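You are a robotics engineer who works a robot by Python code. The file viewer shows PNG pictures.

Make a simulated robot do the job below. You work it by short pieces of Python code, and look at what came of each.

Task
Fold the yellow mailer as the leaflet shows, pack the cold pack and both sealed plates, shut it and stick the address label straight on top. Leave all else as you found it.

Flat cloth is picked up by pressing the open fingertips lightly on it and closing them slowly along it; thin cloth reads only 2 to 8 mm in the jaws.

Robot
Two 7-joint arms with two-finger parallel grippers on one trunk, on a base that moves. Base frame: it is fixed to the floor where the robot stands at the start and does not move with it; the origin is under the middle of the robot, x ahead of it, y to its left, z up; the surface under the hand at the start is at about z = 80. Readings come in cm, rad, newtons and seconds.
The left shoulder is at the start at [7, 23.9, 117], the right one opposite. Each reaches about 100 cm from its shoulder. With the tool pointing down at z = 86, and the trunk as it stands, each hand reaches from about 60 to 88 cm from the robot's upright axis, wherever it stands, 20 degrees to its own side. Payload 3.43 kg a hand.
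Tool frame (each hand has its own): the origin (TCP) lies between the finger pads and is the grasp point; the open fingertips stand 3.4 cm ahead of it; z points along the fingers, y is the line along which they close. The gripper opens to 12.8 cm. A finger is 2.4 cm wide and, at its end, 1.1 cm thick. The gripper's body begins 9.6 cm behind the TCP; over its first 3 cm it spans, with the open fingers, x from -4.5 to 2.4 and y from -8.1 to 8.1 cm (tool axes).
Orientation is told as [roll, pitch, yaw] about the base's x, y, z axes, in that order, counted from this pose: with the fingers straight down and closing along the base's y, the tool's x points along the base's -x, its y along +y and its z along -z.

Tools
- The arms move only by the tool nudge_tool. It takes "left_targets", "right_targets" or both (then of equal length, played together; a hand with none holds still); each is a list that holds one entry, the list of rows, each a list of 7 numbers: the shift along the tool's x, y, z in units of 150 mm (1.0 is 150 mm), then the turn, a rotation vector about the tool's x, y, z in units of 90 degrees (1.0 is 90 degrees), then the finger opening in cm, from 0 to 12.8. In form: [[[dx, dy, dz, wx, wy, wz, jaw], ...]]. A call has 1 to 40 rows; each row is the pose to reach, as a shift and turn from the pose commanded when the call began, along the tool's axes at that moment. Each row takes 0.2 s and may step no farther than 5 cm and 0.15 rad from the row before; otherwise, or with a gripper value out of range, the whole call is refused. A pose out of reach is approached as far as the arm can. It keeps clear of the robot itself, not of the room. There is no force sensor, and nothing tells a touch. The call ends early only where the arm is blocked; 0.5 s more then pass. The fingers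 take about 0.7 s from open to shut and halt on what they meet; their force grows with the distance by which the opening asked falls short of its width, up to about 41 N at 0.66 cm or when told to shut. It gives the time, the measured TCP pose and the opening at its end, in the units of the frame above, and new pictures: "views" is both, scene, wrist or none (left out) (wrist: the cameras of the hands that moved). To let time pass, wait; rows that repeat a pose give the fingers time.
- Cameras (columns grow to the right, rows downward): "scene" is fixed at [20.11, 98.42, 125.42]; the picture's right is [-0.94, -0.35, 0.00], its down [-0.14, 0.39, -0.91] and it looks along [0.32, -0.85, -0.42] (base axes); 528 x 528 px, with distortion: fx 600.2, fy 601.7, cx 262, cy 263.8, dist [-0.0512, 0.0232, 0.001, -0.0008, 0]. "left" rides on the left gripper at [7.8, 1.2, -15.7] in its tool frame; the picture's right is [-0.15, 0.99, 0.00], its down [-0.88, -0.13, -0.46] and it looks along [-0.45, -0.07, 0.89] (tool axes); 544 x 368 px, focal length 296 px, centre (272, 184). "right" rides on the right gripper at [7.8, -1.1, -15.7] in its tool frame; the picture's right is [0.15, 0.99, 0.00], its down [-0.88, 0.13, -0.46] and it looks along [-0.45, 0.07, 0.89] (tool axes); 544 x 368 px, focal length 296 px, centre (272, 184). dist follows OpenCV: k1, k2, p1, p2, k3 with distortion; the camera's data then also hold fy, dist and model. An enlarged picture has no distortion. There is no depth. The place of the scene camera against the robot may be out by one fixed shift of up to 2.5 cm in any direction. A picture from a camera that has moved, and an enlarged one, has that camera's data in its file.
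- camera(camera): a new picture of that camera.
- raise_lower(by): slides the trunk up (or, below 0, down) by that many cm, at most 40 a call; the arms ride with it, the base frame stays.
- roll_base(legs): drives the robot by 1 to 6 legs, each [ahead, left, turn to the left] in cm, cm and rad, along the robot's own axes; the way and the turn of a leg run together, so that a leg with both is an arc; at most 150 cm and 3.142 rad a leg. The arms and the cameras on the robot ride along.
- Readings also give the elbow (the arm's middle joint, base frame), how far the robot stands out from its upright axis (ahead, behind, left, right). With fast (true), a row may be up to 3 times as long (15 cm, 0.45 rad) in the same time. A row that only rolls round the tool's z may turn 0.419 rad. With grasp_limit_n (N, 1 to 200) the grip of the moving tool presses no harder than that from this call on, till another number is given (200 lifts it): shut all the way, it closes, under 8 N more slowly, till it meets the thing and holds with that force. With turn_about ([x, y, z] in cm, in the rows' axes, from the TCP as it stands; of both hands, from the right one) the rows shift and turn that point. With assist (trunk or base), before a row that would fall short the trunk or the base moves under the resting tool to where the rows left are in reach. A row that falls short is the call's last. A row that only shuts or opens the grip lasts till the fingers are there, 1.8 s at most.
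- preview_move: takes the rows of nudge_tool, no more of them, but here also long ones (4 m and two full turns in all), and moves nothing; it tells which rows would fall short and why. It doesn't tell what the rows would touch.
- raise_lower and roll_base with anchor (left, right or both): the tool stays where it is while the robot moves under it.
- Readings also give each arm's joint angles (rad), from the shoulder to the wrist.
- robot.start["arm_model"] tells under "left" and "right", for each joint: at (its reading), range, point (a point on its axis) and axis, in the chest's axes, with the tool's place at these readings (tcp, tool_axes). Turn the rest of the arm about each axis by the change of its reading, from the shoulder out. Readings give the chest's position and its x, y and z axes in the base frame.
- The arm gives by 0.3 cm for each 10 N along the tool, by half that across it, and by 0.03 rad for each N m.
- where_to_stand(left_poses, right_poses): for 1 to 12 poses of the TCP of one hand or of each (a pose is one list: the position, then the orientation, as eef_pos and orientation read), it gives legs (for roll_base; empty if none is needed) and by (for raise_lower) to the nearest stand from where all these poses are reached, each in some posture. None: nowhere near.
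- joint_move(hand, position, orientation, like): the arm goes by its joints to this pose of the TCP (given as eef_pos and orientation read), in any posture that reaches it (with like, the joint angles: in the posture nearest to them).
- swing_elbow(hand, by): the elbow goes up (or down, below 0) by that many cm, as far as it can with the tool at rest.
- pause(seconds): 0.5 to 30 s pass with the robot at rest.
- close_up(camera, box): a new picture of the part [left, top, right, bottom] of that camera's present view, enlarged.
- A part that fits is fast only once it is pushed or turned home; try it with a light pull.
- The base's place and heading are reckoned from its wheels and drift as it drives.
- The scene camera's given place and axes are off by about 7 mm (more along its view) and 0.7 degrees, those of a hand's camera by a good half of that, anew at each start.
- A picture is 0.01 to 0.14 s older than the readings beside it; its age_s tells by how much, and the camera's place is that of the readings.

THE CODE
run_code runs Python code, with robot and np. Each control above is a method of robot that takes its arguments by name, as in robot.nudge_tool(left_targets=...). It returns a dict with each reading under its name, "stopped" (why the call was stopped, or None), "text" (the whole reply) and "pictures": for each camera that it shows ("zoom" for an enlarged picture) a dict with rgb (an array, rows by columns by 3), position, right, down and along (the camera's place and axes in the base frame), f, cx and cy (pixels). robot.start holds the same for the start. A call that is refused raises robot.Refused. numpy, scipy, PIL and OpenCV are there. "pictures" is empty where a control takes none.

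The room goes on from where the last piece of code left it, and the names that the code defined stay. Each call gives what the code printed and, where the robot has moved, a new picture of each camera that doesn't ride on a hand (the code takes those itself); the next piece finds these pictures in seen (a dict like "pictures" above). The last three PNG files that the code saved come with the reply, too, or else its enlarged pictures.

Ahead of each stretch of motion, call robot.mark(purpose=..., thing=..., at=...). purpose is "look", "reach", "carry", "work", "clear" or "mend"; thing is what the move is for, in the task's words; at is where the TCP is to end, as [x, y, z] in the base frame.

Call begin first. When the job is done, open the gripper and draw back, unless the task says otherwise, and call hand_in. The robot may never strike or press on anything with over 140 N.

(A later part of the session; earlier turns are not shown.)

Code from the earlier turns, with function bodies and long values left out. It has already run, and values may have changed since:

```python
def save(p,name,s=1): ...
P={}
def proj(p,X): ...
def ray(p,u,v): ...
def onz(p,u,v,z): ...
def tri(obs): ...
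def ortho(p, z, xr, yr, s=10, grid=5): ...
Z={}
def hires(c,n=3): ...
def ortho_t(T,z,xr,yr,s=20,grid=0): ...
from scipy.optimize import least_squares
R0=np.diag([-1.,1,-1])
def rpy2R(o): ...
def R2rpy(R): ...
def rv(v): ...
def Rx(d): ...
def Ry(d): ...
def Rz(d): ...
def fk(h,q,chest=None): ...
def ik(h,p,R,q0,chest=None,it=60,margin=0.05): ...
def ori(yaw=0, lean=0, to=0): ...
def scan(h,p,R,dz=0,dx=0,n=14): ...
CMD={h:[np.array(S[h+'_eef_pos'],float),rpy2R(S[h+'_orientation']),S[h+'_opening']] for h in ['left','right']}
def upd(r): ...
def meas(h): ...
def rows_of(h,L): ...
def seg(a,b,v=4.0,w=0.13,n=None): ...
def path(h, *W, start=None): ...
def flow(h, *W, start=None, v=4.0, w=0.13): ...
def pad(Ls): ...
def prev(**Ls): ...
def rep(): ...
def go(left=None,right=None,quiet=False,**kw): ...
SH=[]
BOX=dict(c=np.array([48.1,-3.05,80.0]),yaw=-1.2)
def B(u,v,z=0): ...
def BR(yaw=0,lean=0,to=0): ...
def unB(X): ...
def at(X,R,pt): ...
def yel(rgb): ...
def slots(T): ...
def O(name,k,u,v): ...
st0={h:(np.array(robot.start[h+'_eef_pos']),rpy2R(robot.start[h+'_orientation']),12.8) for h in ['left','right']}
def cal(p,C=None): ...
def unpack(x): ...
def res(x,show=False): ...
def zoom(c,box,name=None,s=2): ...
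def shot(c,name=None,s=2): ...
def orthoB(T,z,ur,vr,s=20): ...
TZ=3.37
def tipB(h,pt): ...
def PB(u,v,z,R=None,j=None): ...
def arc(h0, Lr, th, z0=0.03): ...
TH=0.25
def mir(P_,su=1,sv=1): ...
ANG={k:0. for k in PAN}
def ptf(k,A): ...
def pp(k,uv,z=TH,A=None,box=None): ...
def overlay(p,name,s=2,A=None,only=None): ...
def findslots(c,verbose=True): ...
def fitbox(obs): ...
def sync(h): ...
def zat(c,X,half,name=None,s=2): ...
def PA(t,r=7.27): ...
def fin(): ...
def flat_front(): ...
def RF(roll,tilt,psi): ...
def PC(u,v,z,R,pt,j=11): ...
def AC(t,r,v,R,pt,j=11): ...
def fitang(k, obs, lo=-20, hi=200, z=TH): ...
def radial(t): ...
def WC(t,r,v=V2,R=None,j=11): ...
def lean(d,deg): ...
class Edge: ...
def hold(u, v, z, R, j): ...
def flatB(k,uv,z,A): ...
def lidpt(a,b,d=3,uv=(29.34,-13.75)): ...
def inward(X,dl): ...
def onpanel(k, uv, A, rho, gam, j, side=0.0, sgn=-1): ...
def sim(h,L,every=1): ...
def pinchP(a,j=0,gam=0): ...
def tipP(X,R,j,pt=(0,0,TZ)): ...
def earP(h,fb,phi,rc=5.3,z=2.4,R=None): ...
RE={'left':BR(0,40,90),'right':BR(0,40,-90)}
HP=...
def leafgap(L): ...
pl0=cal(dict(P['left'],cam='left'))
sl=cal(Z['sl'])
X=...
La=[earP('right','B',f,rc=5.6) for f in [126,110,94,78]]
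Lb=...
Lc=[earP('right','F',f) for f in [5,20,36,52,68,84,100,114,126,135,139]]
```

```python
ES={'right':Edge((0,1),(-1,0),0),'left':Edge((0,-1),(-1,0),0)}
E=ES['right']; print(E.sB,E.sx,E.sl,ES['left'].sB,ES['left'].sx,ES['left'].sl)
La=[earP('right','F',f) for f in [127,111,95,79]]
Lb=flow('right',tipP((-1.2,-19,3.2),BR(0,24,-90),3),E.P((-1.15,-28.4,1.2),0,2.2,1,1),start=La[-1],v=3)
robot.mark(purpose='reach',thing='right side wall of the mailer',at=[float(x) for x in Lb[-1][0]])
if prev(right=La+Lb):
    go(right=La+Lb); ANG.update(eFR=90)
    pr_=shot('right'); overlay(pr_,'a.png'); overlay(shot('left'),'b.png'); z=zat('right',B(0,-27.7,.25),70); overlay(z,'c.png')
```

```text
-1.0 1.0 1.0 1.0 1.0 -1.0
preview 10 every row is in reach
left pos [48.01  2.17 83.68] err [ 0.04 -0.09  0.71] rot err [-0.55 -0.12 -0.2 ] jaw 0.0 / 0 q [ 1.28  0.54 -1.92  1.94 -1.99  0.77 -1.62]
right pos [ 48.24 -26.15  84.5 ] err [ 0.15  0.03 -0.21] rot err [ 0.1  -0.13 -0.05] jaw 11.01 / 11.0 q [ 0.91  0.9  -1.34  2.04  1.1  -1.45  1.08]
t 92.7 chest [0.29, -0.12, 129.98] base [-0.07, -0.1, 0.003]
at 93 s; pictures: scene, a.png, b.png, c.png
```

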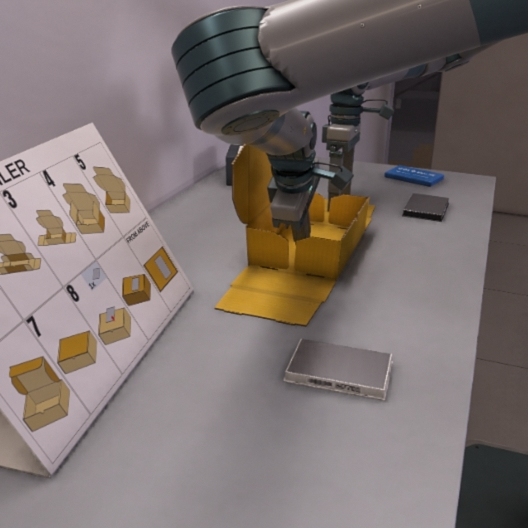

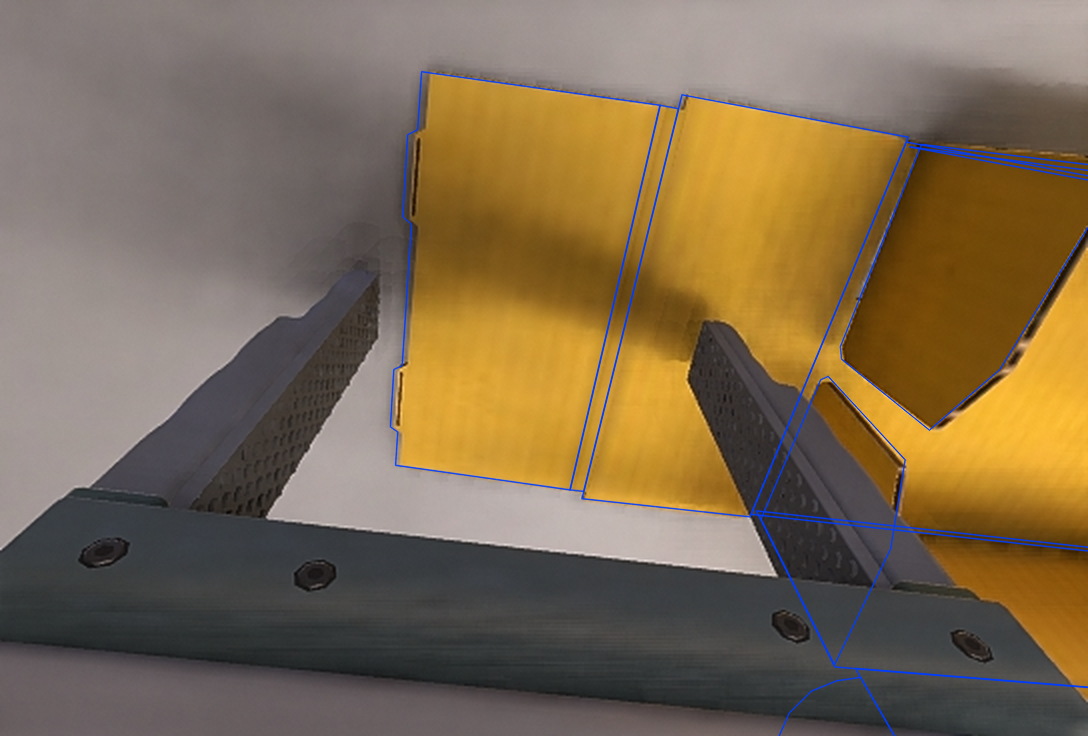

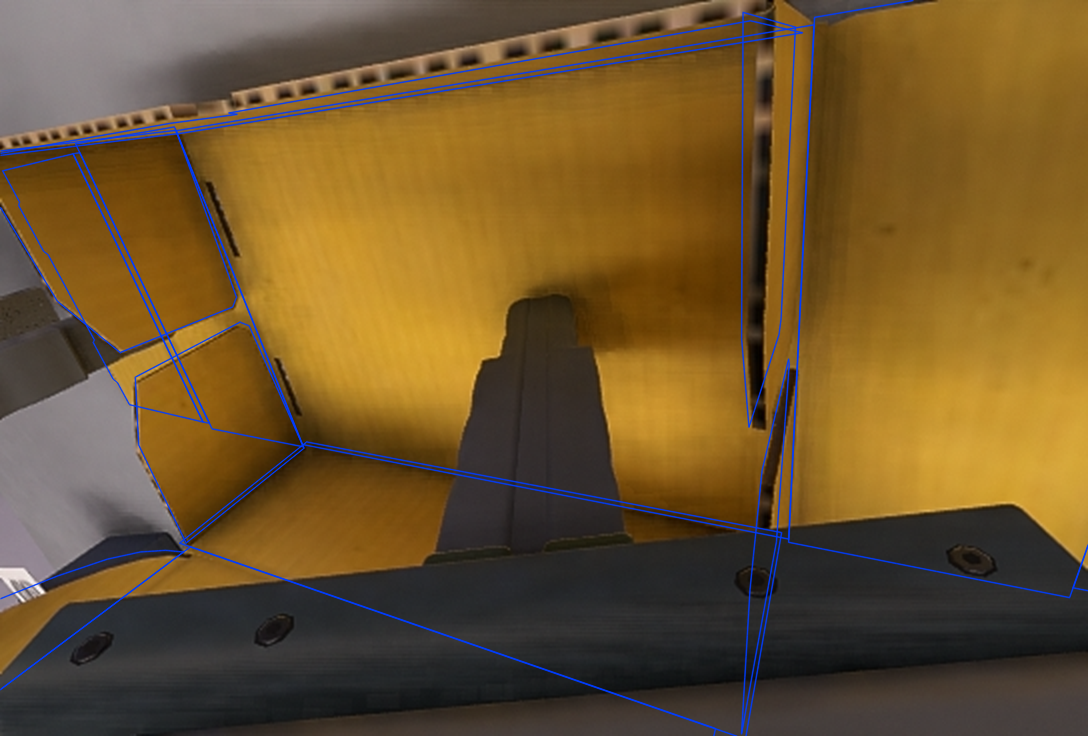

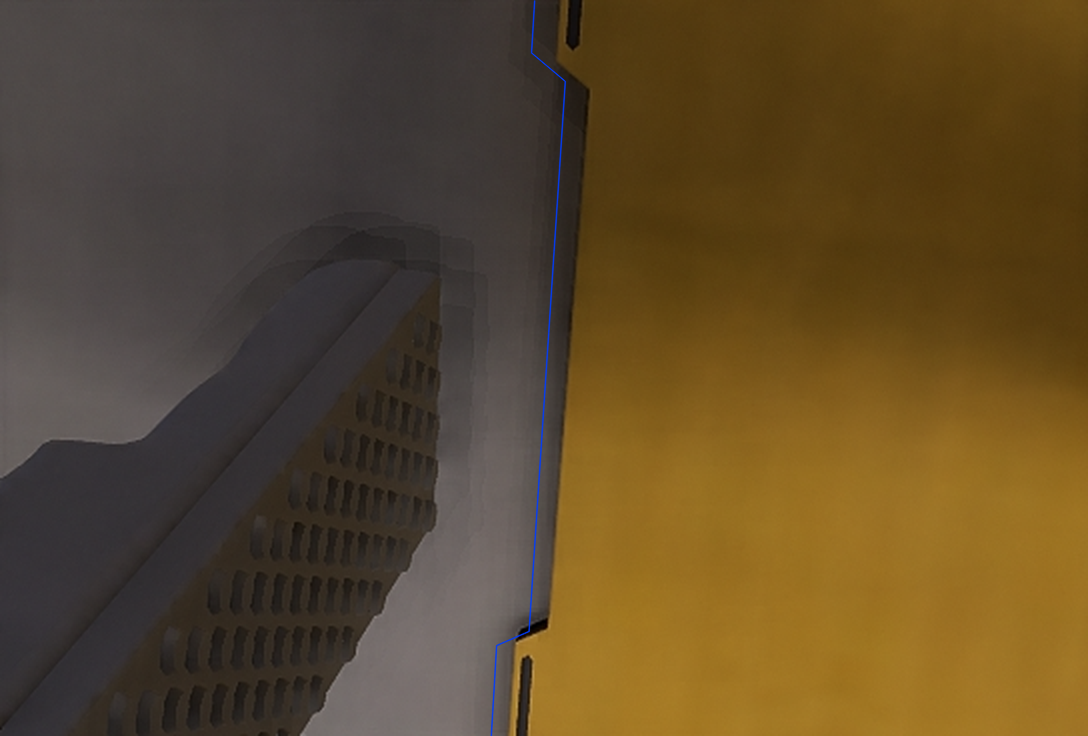

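```python
MOUNT={}
for c in ['left','right']:
    p=cal(dict(P[c],cam=c)); tp,tR,_=st0[c]; MOUNT[c]=(tR.T@(p['position']-tp),tR.T@np.array([p['right'],p['down'],p['along']]).T)
def oncmd(p,pose=None):
    # the same picture, with the camera placed by the commanded pose of its hand
    c=p['cam']; tp,tR=(pose or CMD[c])[:2]; q=dict(p); q['position']=tp+tR@MOUNT[c][0]; q['right'],q['down'],q['along']=(tR@MOUNT[c][1]).T; return q
def edge_v(h):
    s=1 if h=='left' else -1; z=oncmd(zat(h,B(0,27.7*s,.25),70)); Y=yel(z['rgb']); E_=[]
    for row in range(0,368,5):
        k=np.nonzero(Y[row]>.25)[0]
        if len(k):
            X=unB(onz(z,k[0] if s<0 else k[-1]+1,row+.5,BOX['c'][2]+TH))
            if abs(X[0])<2.3 and abs(abs(X[1])-27.7)<1: E_.append(X[:2])
    E_=np.array(E_); c=np.polyfit(E_[:,0],E_[:,1],1); print(len(E_),'slope deg',np.degrees(c[0]),'v',c[1]); return c[1]
ve=edge_v('right')
def catch(h,E,X2):
    L=[E.P(X2+d*E.n+[0,0,z],ro,2.2,ld,1) for d,z,ro,ld in [(-.6,.3,0,1),(-.4,-.12,0,1),(-.15,-.17,0,1),(.08,-.17,0,1),(.27,-.14,0,1),(.3,-.08,4,1),(.3,-.05,9,1),(.3,0,15,0),(.3,.1,20,-1)]]
    return L+[E.P(X2+d*E.n+[0,0,z],20,ti,-3,1) for d,z,ti in [(.33,.5,4),(.42,1.2,7),(.55,2.0,10)]]
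Rr=catch('right',E,np.array([-1.15,ve,0]))
robot.mark(purpose='work',thing='right side wall of the mailer',at=[float(x) for x in Rr[-1][0]])
if prev(right=Rr):
    go(right=Rr); print(E.where('right',1)); ANG.update(sR=4,pR=3,iR=3)
    overlay(shot('right'),'a.png'); zat('right',B(0,-27.4,2),50,'b.png')
```

```text
46 slope deg -0.1782641895180443 v -27.501482235220383
preview 12 every row is in reach
left pos [48.01  2.17 83.68] err [ 0.04 -0.09  0.71] rot err [-0.55 -0.12 -0.25] jaw 0.0 / 0 q [ 1.28  0.54 -1.92  1.94 -1.99  0.77 -1.63]
right pos [ 47.39 -25.58  86.32] err [ 0.16 -0.17 -0.16] rot err [-0.68  0.04  0.12] jaw 11.09 / 11 q [ 0.77  1.04 -1.32  2.27  0.7  -1.22  1.34]
t 95.5 chest [0.26, -0.12, 130.03] base [-0.07, -0.1, 0.003]
(array([ -0.98, -27.22,   1.89]), array([ 0.17, -0.27, -0.11]))
at 95 s; pictures: scene, a.png, b.png
```

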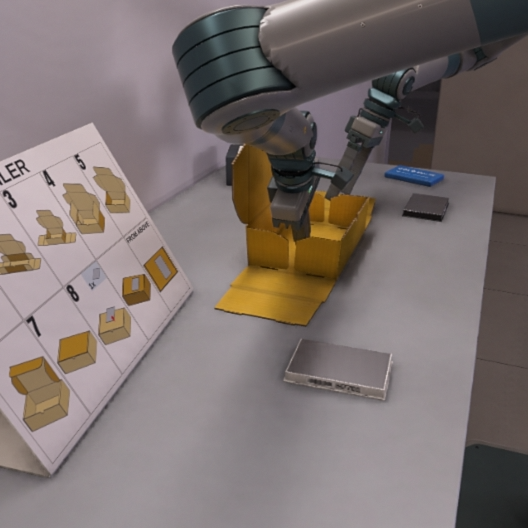

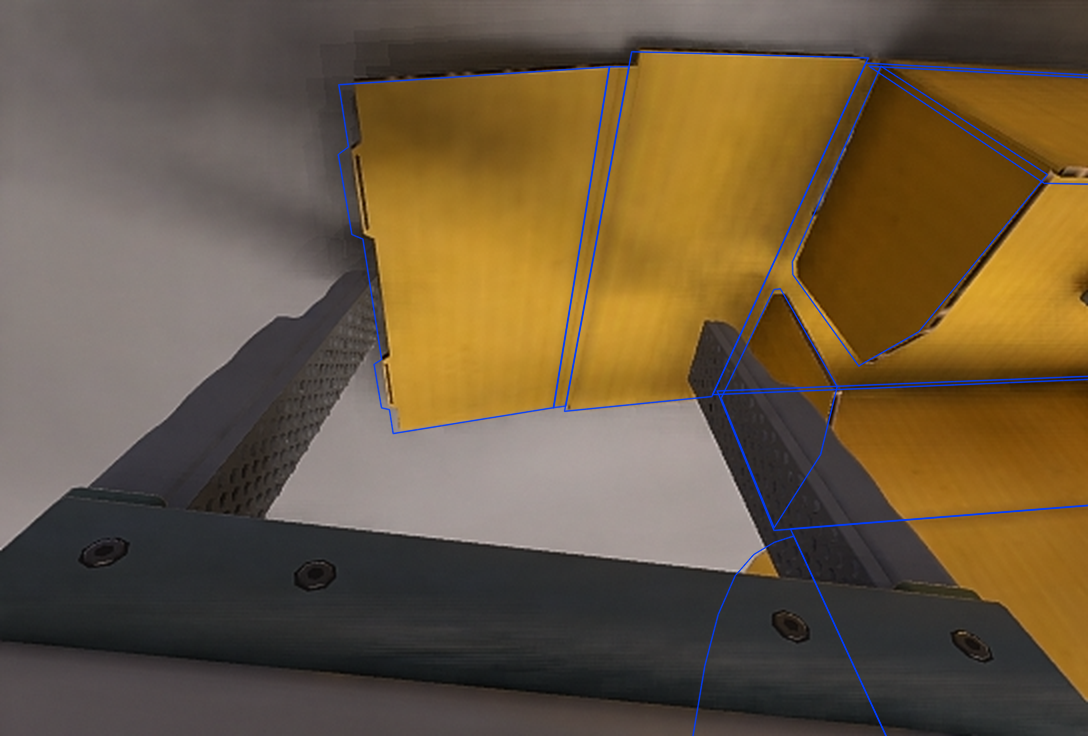

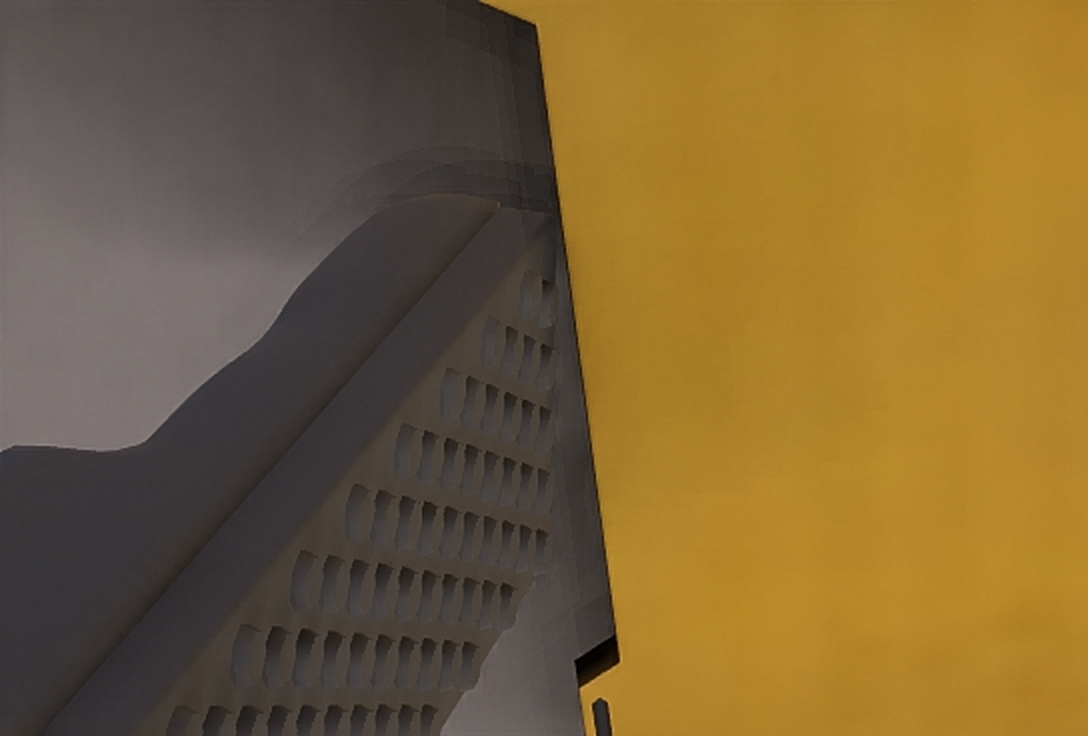

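```python
BOX['c']=B(0,.17,0)
def sideA(h,a,b):
    n='L' if h=='left' else 'R'; A=dict(ANG); A['s'+n]=a; A['p'+n]=b*.52; A['i'+n]=b*.48; return A,n,(1 if h=='left' else -1)
def sideEdge(h,a,b,dl,tilt,roll=20):
    A,n,s=sideA(h,a,b); X=flatB('i'+n,(-1.15,27.68*s),0,A); w=np.array([0,12.05*s-X[1],.12-X[2]]); X=X+dl*w/np.linalg.norm(w)
    return ES[h].P(X,roll,tilt,-3,1,up=.12)
def sideFace(h,a,b,r,tilt,roll,j,who='B',u=0):
    # the named finger's pad edge at distance r down the inner wall, its tip just touching the outer face
    A,n,s=sideA(h,a,b); E=ES[h]; Rp,t=ptf('i'+n,A); R=E.R(roll,tilt,0); sg=E.sB if who=='B' else -E.sB
    ref=np.array([0,sg*j/2,TZ]); C=np.array([[x,sg*(j/2+y),TZ-z] for x in(-1.15,1.15) for y,z in [(0,0),(.85,0),(1.1,.6)]])
    m=Rp[:,2]; off=((C-ref)@R.T@Rz(BOX['yaw'])@m).max()
    return (at(B(*(Rp@[u,(20.3+r)*s,0]+t-off*m)),R,ref),R,j)
def raise_side(h):
    L=[sideEdge(h,*x) for x in [(8,12,.3,14),(13,16,.3,19),(19,20,.3,24),(26,22,.36,28),(33,24,.55,32)]]
    return L+[sideFace(h,*x) for x in [(42,25,6.9,32,15,10),(52,27,6.5,30,9,8.5),(63,29,6.2,28,4,7),(75,32,6,26,0,5.5),(88,36,6,24,0,4),(90,52,5.9,22,0,3),(90,68,5.7,18,0,2.6),(90,82,5.2,11,0,1.5),(90,92,4.7,4,0,0)]]
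Rr=path('right',*[w+(3.5,) for w in raise_side('right')])
for w in Rr: print(unB(w[0]+w[1]@[0,-w[2]/2,TZ]),w[2])
sim('right',Rr,4); prev(right=Rr)
```

```text
[ -0.03 -27.02   3.93] 11.0
[ -0.03 -26.45   5.67] 11.0
[ -0.03 -25.52   7.55] 11.0
[ -0.03 -24.33   9.25] 11.0
[ -0.03 -22.82  10.66] 11.0
[ -0.   -20.93  12.02] 10.0
[ -0.   -18.42  13.05] 8.5
[  0.   -15.6   13.73] 7.0
[  0.   -12.38  13.89] 5.5
[-0.   -8.89 13.39] 4.0
[-0.   -7.2  12.04] 3.0
[-0.   -6.46 10.52] 2.6
[ 0.   -6.52  9.11] 1.5
[-0.   -6.9   8.23] 0.0
0 err 0.000 q [ 0.78  1.09 -1.29  2.28  0.78 -1.12  1.32] elbow [ 23.42 -60.4  114.78] wrist [ -8.98 -27.84  29.95]
4 err 0.000 q [ 0.82  1.21 -1.19  2.33  1.08 -0.86  1.26] elbow [ 20.86 -62.84 118.76] wrist [ -8.98 -31.64  35.15]
8 err 0.000 q [ 1.06  0.88 -1.25  2.16  1.44 -1.25  1.18] elbow [ 33.26 -54.98 116.72] wrist [  0.   -21.73  39.33]
12 err 0.000 q [ 1.1   0.63 -1.4   2.09  1.22 -1.46  1.4 ] elbow [ 39.64 -46.64 114.23] wrist [  0.   -10.93  35.73]
13 err 0.000 q [ 1.13  0.59 -1.46  2.07  1.2  -1.56  1.44] elbow [ 40.94 -44.84 114.48] wrist [-0.   -8.78 35.13]
preview 14 every row is in reach
at 95 s; pictures: scene
```

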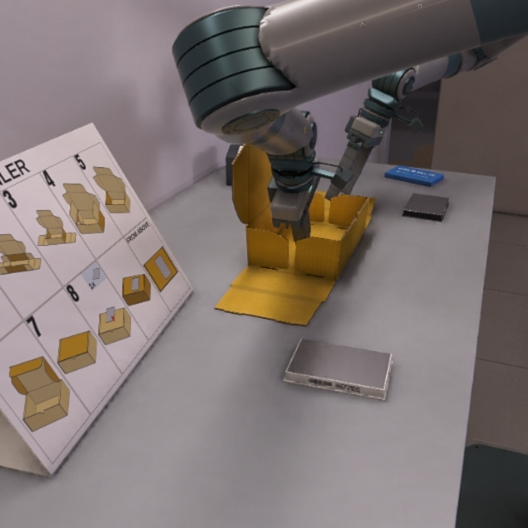

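```python
robot.mark(purpose='work',thing='right side wall of the mailer',at=[float(x) for x in Rr[-1][0]])
go(right=Rr[:9]); ANG.update(sideA('right',75,32)[0])
overlay(shot('right'),'a.png'); overlay(shot('left'),'b.png'); overlay(zoom('scene',[230,110,410,290]),'c.png')
```

```text
left pos [48.01  2.17 83.68] err [ 0.04 -0.09  0.71] rot err [-0.55 -0.06 -0.25] jaw 0.0 / 0 q [ 1.28  0.54 -1.92  1.94 -1.99  0.77 -1.62]
right pos [ 48.14 -14.28  97.96] err [ 0.04  0.1  -0.09] rot err [-0.1   0.11 -0.08] jaw 5.52 / 5.5 q [ 1.07  0.88 -1.25  2.17  1.43 -1.26  1.2 ]
t 97.8 chest [0.38, -0.09, 129.93] base [-0.07, -0.1, 0.003]
at 98 s; pictures: scene, a.png, b.png, c.png
```

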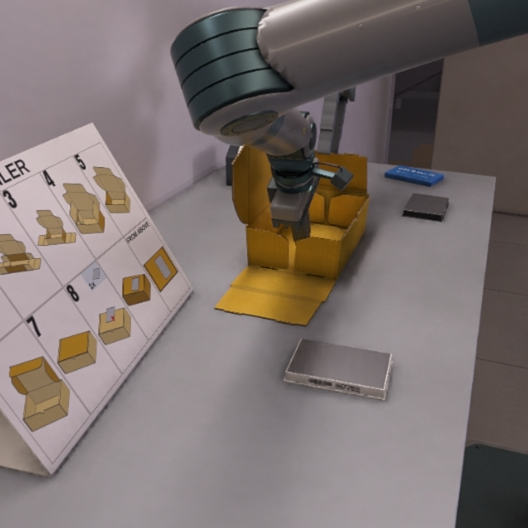

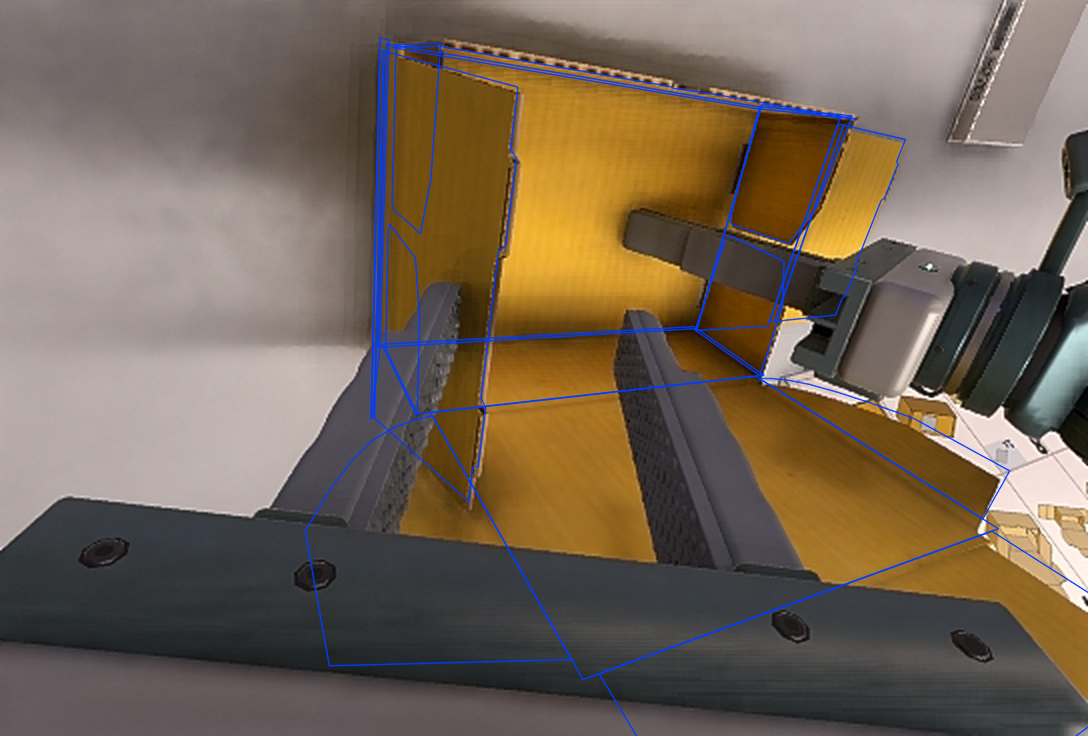

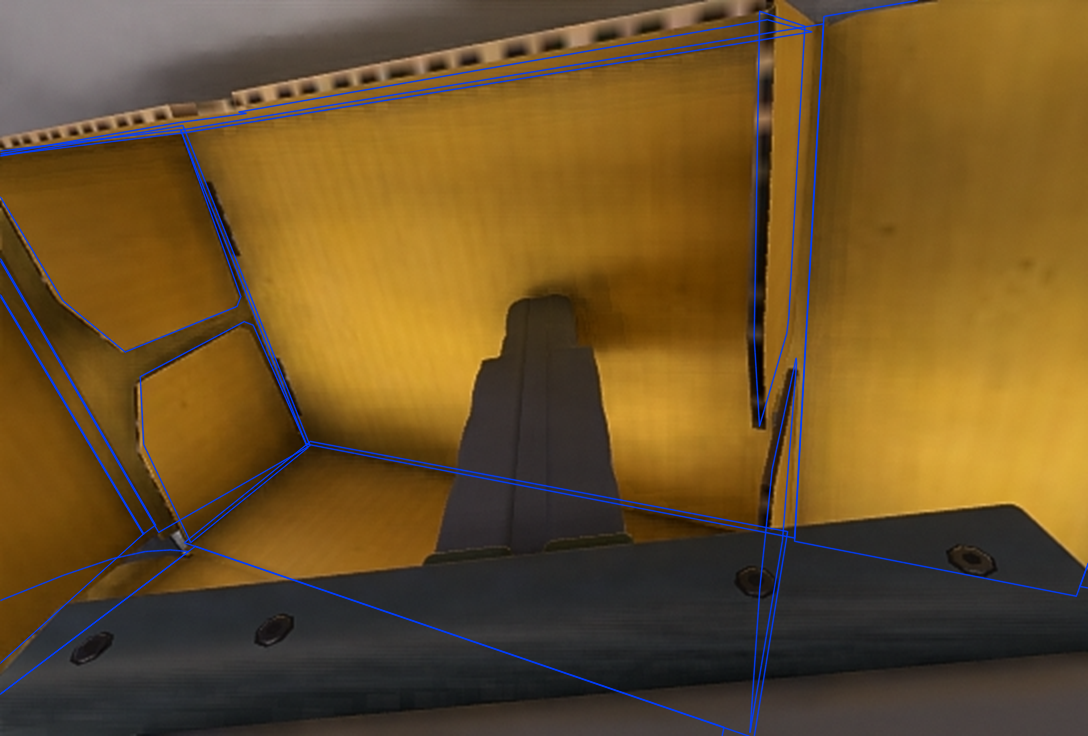

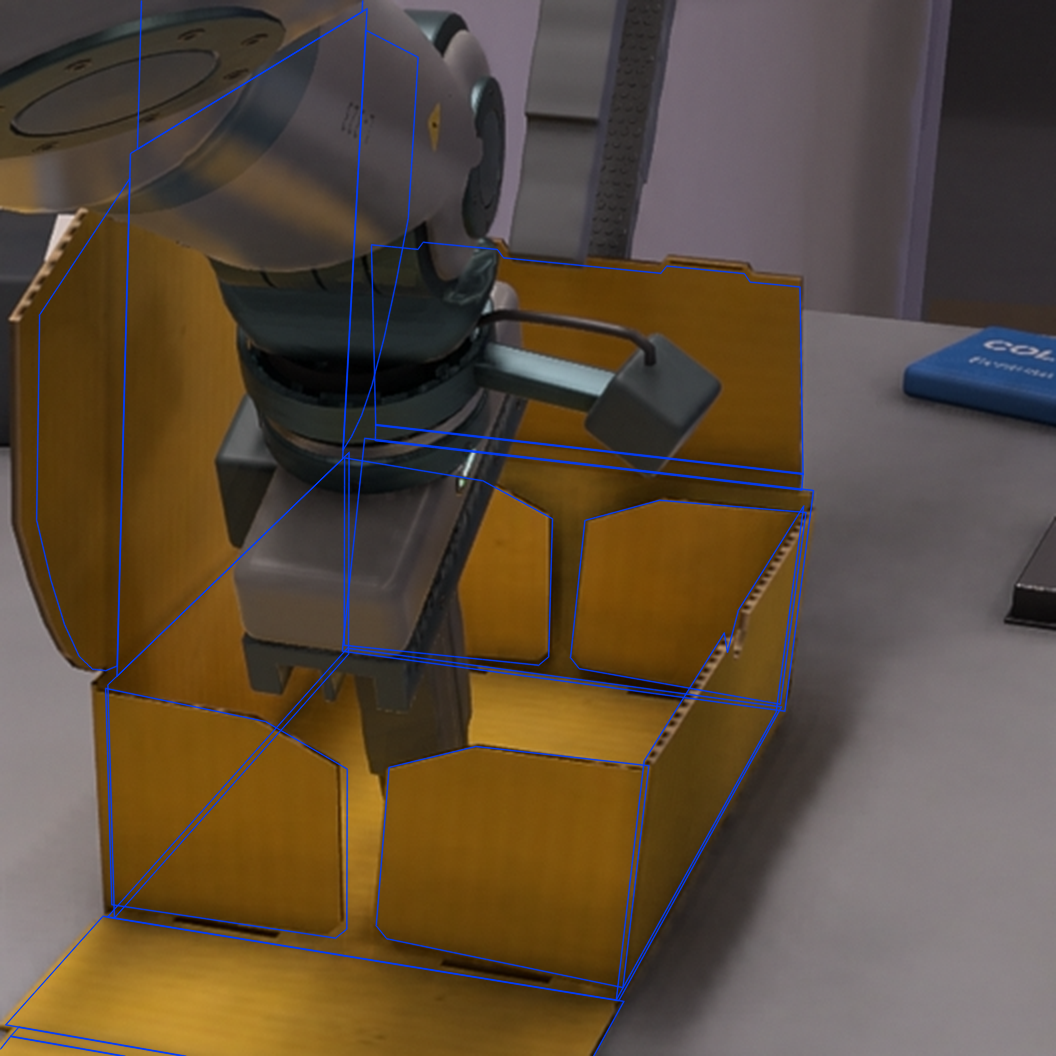

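```python
ANG.update(back=87,lid=2.5)
go(right=Rr[9:]); ANG.update(sideA('right',90,92)[0])
overlay(shot('right'),'a.png'); overlay(shot('left'),'b.png'); overlay(zoom('scene',[230,110,410,290]),'c.png')
```

```text
left pos [48.02  2.18 83.68] err [ 0.05 -0.08  0.71] rot err [-0.67 -0.06 -0.25] jaw 0.0 / 0 q [ 1.28  0.54 -1.92  1.94 -1.99  0.77 -1.62]
right pos [48.   -9.88 91.46] err [-0.07  0.25 -0.06] rot err [-0.28  0.23 -0.14] jaw 0.0 / 0.0 q [ 1.14  0.58 -1.46  2.08  1.2  -1.56  1.46]
t 99.3 chest [0.26, 0.0, 129.88] base [-0.07, -0.1, 0.003]
at 99 s; pictures: scene, a.png, b.png, c.png
```

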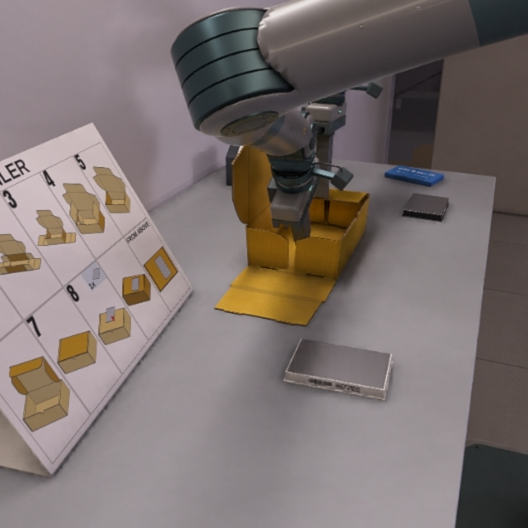

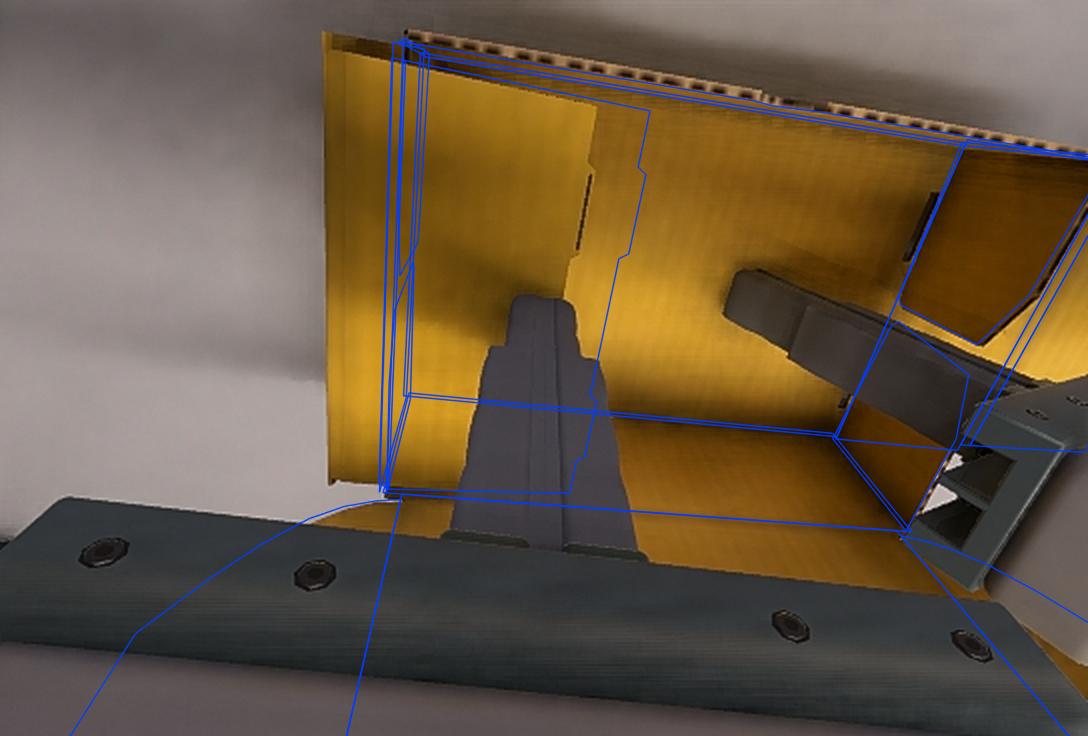

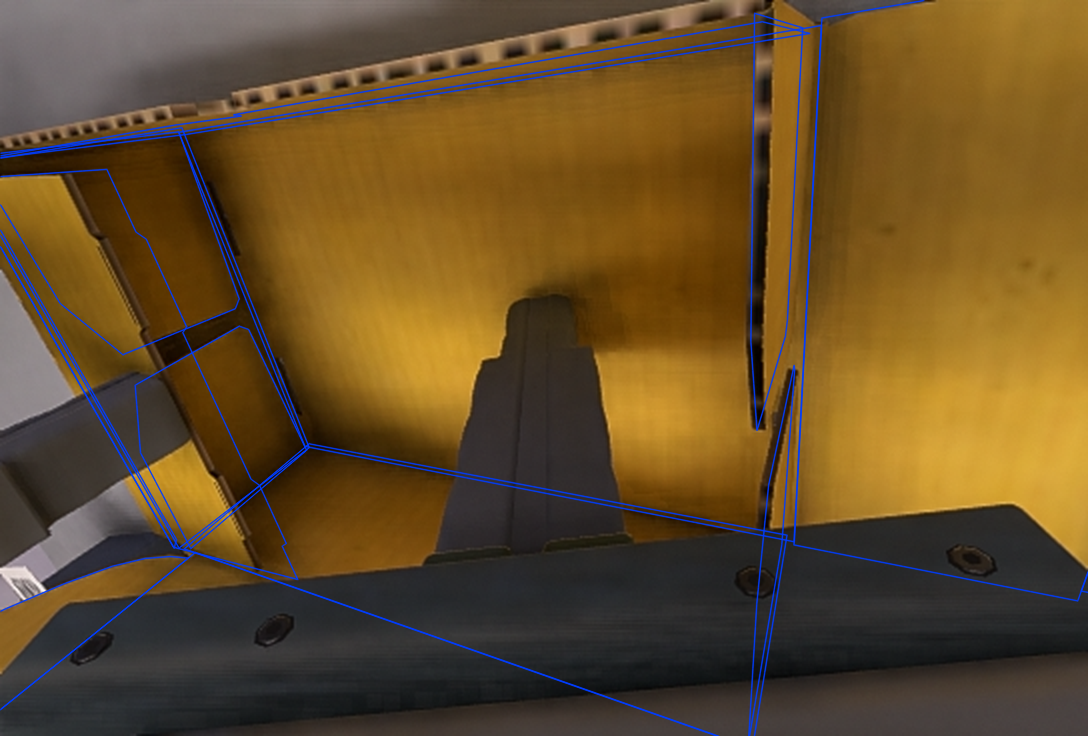

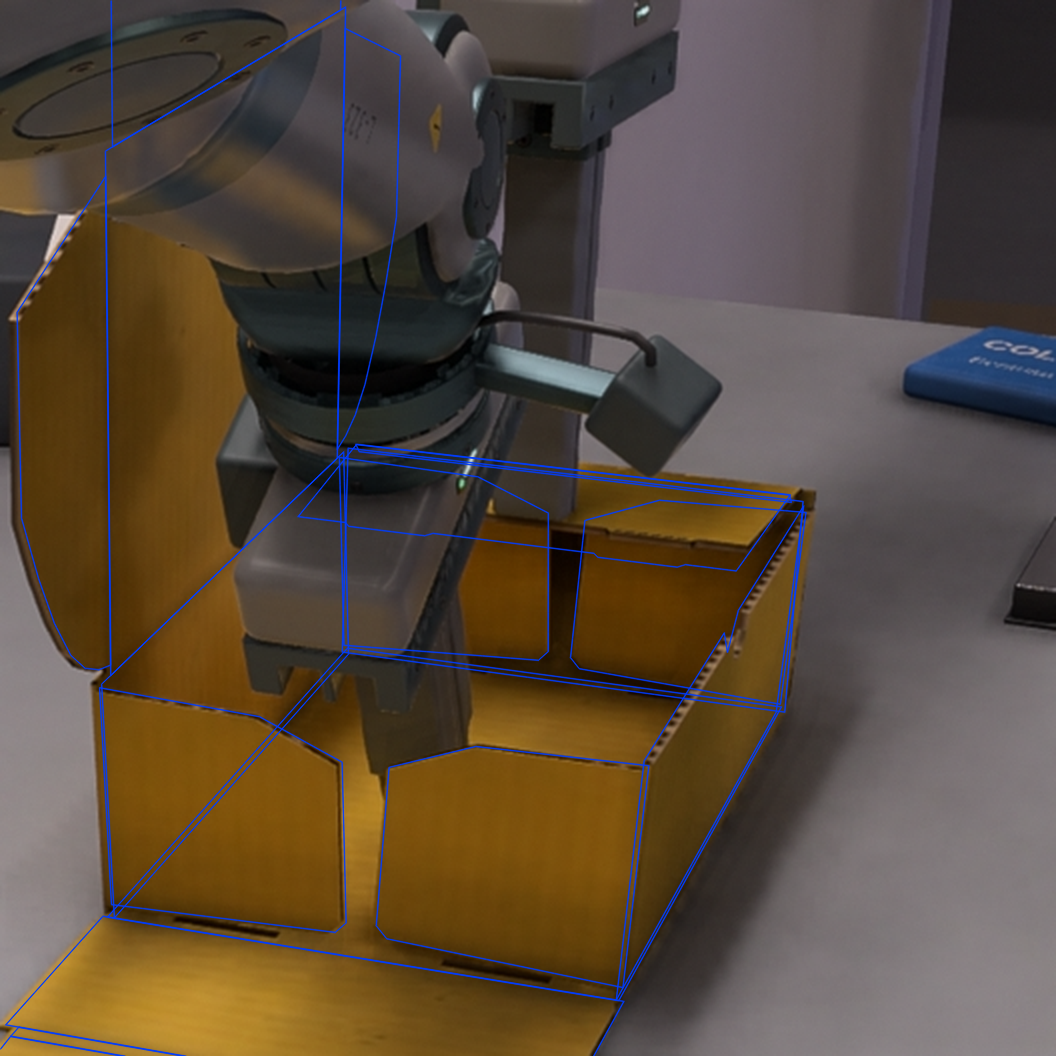

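```python
pr_=[p for p in SH if p['cam']=='right'][-1]; pl_=[p for p in SH if p['cam']=='left'][-1]; zs=zoom('scene',[230,110,410,290])
def fitA(keys,obs,prior=None):
    def f(x):
        A=dict(ANG); A.update(zip(keys,x)); r=[(proj(p,pp(k,uvz[:2],uvz[2],A)[0])*2-px)/p['f']*np.linalg.norm(p['position']-B(0,0,5))/2/.08 for p,k,uvz,px in obs]
        return np.r_[np.ravel(r),prior(A) if prior else []]
    s=least_squares(f,[ANG[k] for k in keys]); print(dict(zip(keys,s.x.round(1))),s.fun.round(1)); ANG.update(zip(keys,s.x))
fitA(['sR','pR','iR'],[(pr_,'sR',(-8.03,-19.7,0),(322,32)),(pr_,'iR',(-7.35,-27.68,0),(597,105)),(pl_,'iR',(-7.35,-27.68,0),(62,173)),(zs,'iR',(-7.35,-27.68,0),(753,547)),(zs,'sR',(-8.03,-19.7,0),(816,491))],lambda A:[(A['pR']-A['iR']-5)/5])
p,R,j=meas('right'); Rp,t=ptf('iR',ANG)
for y in (-.85,0,.85): print(y,Rp.T@(unB(p+R@[0,y,TZ])-t))
zat('left',B(0,-7,8),70,'a.png')
```

```text
{'sR': np.float64(77.1), 'pR': np.float64(55.2), 'iR': np.float64(48.6)} [ 1.  -0.5 -1.  -1.5 -0.   1.2 -2.  -0.1 -1.  -0.2  0.3]
-0.85 [ -0.08 -26.14  -0.05]
0 [ -0.08 -26.99  -0.12]
0.85 [ -0.07 -27.84  -0.19]
at 99 s; pictures: a.png
```

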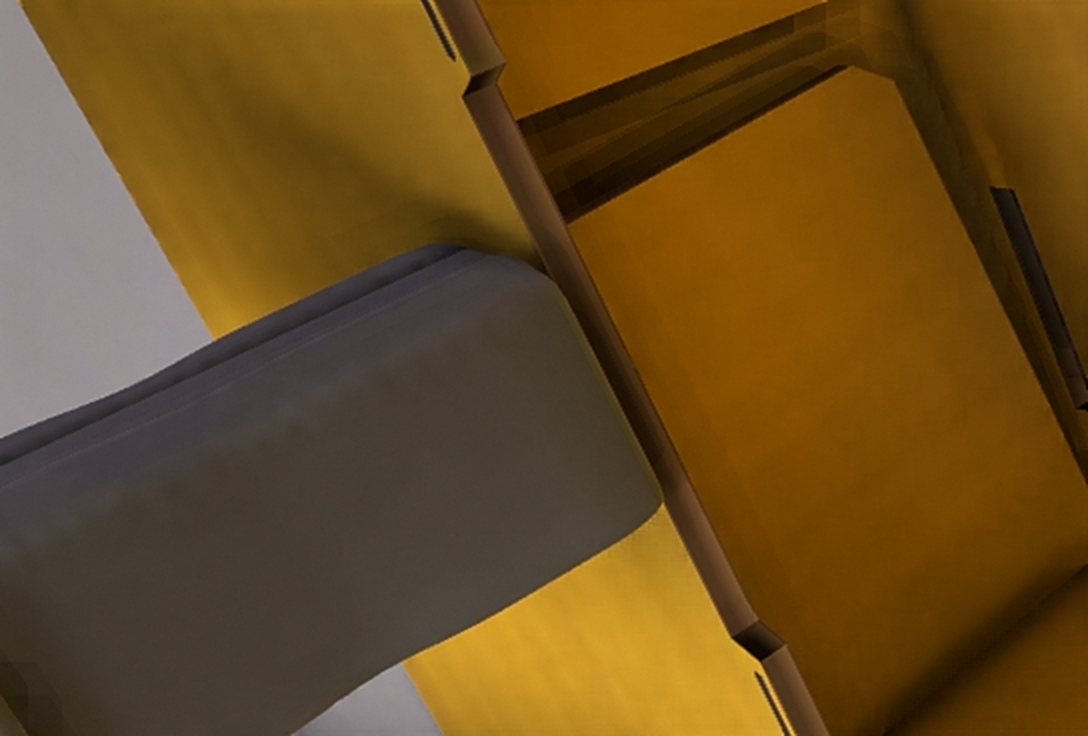

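```python
def padA(h,v,z,tilt,j,u=0):
    E=ES[h]; R=E.R(0,tilt,0); return (at(B(u,v,z),R,[0,-E.sB*j/2,TZ]),R,j)
def lagjaw(L,j0):
    js=[j0]+[x[2] for x in L]; return [(p,R,js[i]) for i,(p,R,j) in enumerate(L)]+[L[-1]]
a0=unB(CMD['right'][0]+CMD['right'][1]@[0,0,TZ]); print(a0)
L1=[padA('right',-6.5,8.25,0,0),padA('right',-6.05,8.3,-5,0)]
L2=lagjaw([padA('right',-6.05+.03*j,8.3,-5,j) for j in [1,2.3,3.6,4.9,6.2,7.5,8.6]],0)
robot.mark(purpose='work',thing='right side wall of the mailer',at=[float(x) for x in L2[-1][0]])
if prev(right=L1+L2):
    go(right=L1+L2); ANG.update(sideA('right',85,96)[0])
    overlay(shot('right'),'a.png'); overlay(shot('left'),'b.png')
```

```text
[-0.   -6.9   8.23]
preview 10 every row is in reach
left pos [48.02  2.18 83.68] err [ 0.05 -0.08  0.71] rot err [-0.67 -0.06 -0.25] jaw 0.0 / 0 q [ 1.28  0.54 -1.92  1.95 -1.99  0.77 -1.62]
right pos [ 48.08 -12.63  91.91] err [-0.    0.15 -0.05] rot err [ 0.01  0.17 -0.02] jaw 8.55 / 8.6 q [ 1.18  0.56 -1.5   2.07  1.2  -1.69  1.49]
t 101.4 chest [0.28, -0.03, 129.88] base [-0.07, -0.1, 0.003]
at 101 s; pictures: scene, a.png, b.png
```

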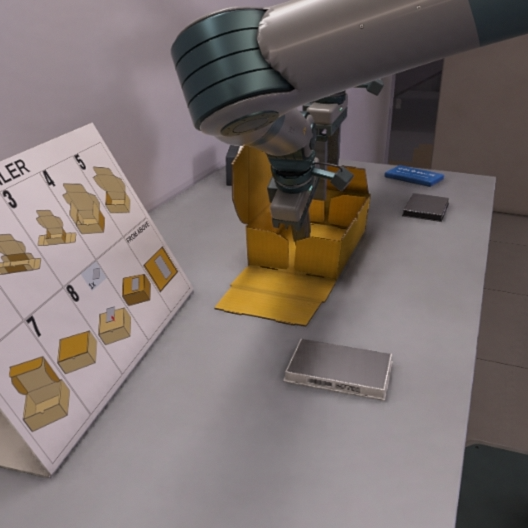

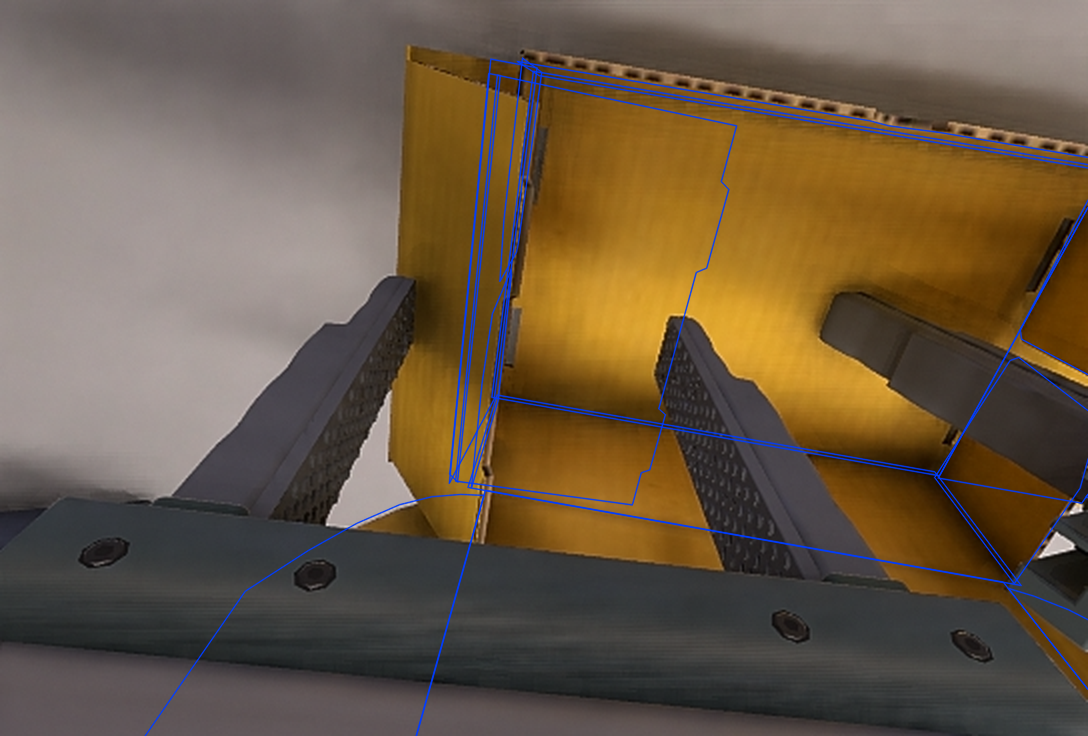

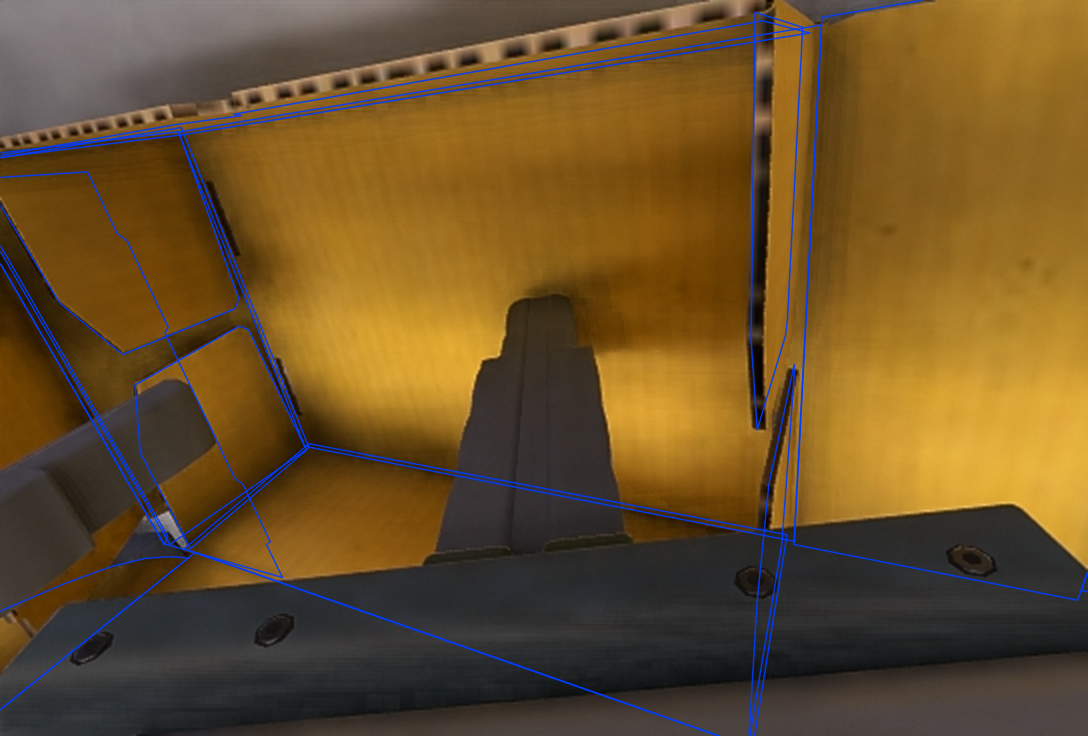

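```python
pr_=[p for p in SH if p['cam']=='right'][-1]; zs=zoom('scene',[230,110,410,290],'a.png')
ANG.update(sideA('right',68,55)[0])
fitA(['sR','pR','iR'],[(pr_,'sR',(-8.03,-19.7,0),(408,45)),(pr_,'iR',(-7.35,-27.68,0),(527,99)),(pr_,'sR',(8.03,-19.7,0),(389,461))],lambda A:[(A['pR']-A['iR']-4)/3])
p,R,j=meas('right'); Rp,t=ptf('iR',ANG); print(Rp.T@(unB(p+R@[0,-j/2,TZ])-t), flatB('iR',(0,-27.68),0,ANG), flatB('sR',(0,-19.7),0,ANG))
overlay(zs,'a.png')
```

```text
{'sR': np.float64(65.0), 'pR': np.float64(33.6), 'iR': np.float64(29.6)} [-0.5  0.1  0.  -0.   0.5  0.3  0. ]
[ -0.01 -21.97   0.09] [  0.   -10.73  13.53] [  0.   -15.39   7.01]
at 101 s; pictures: a.png
```

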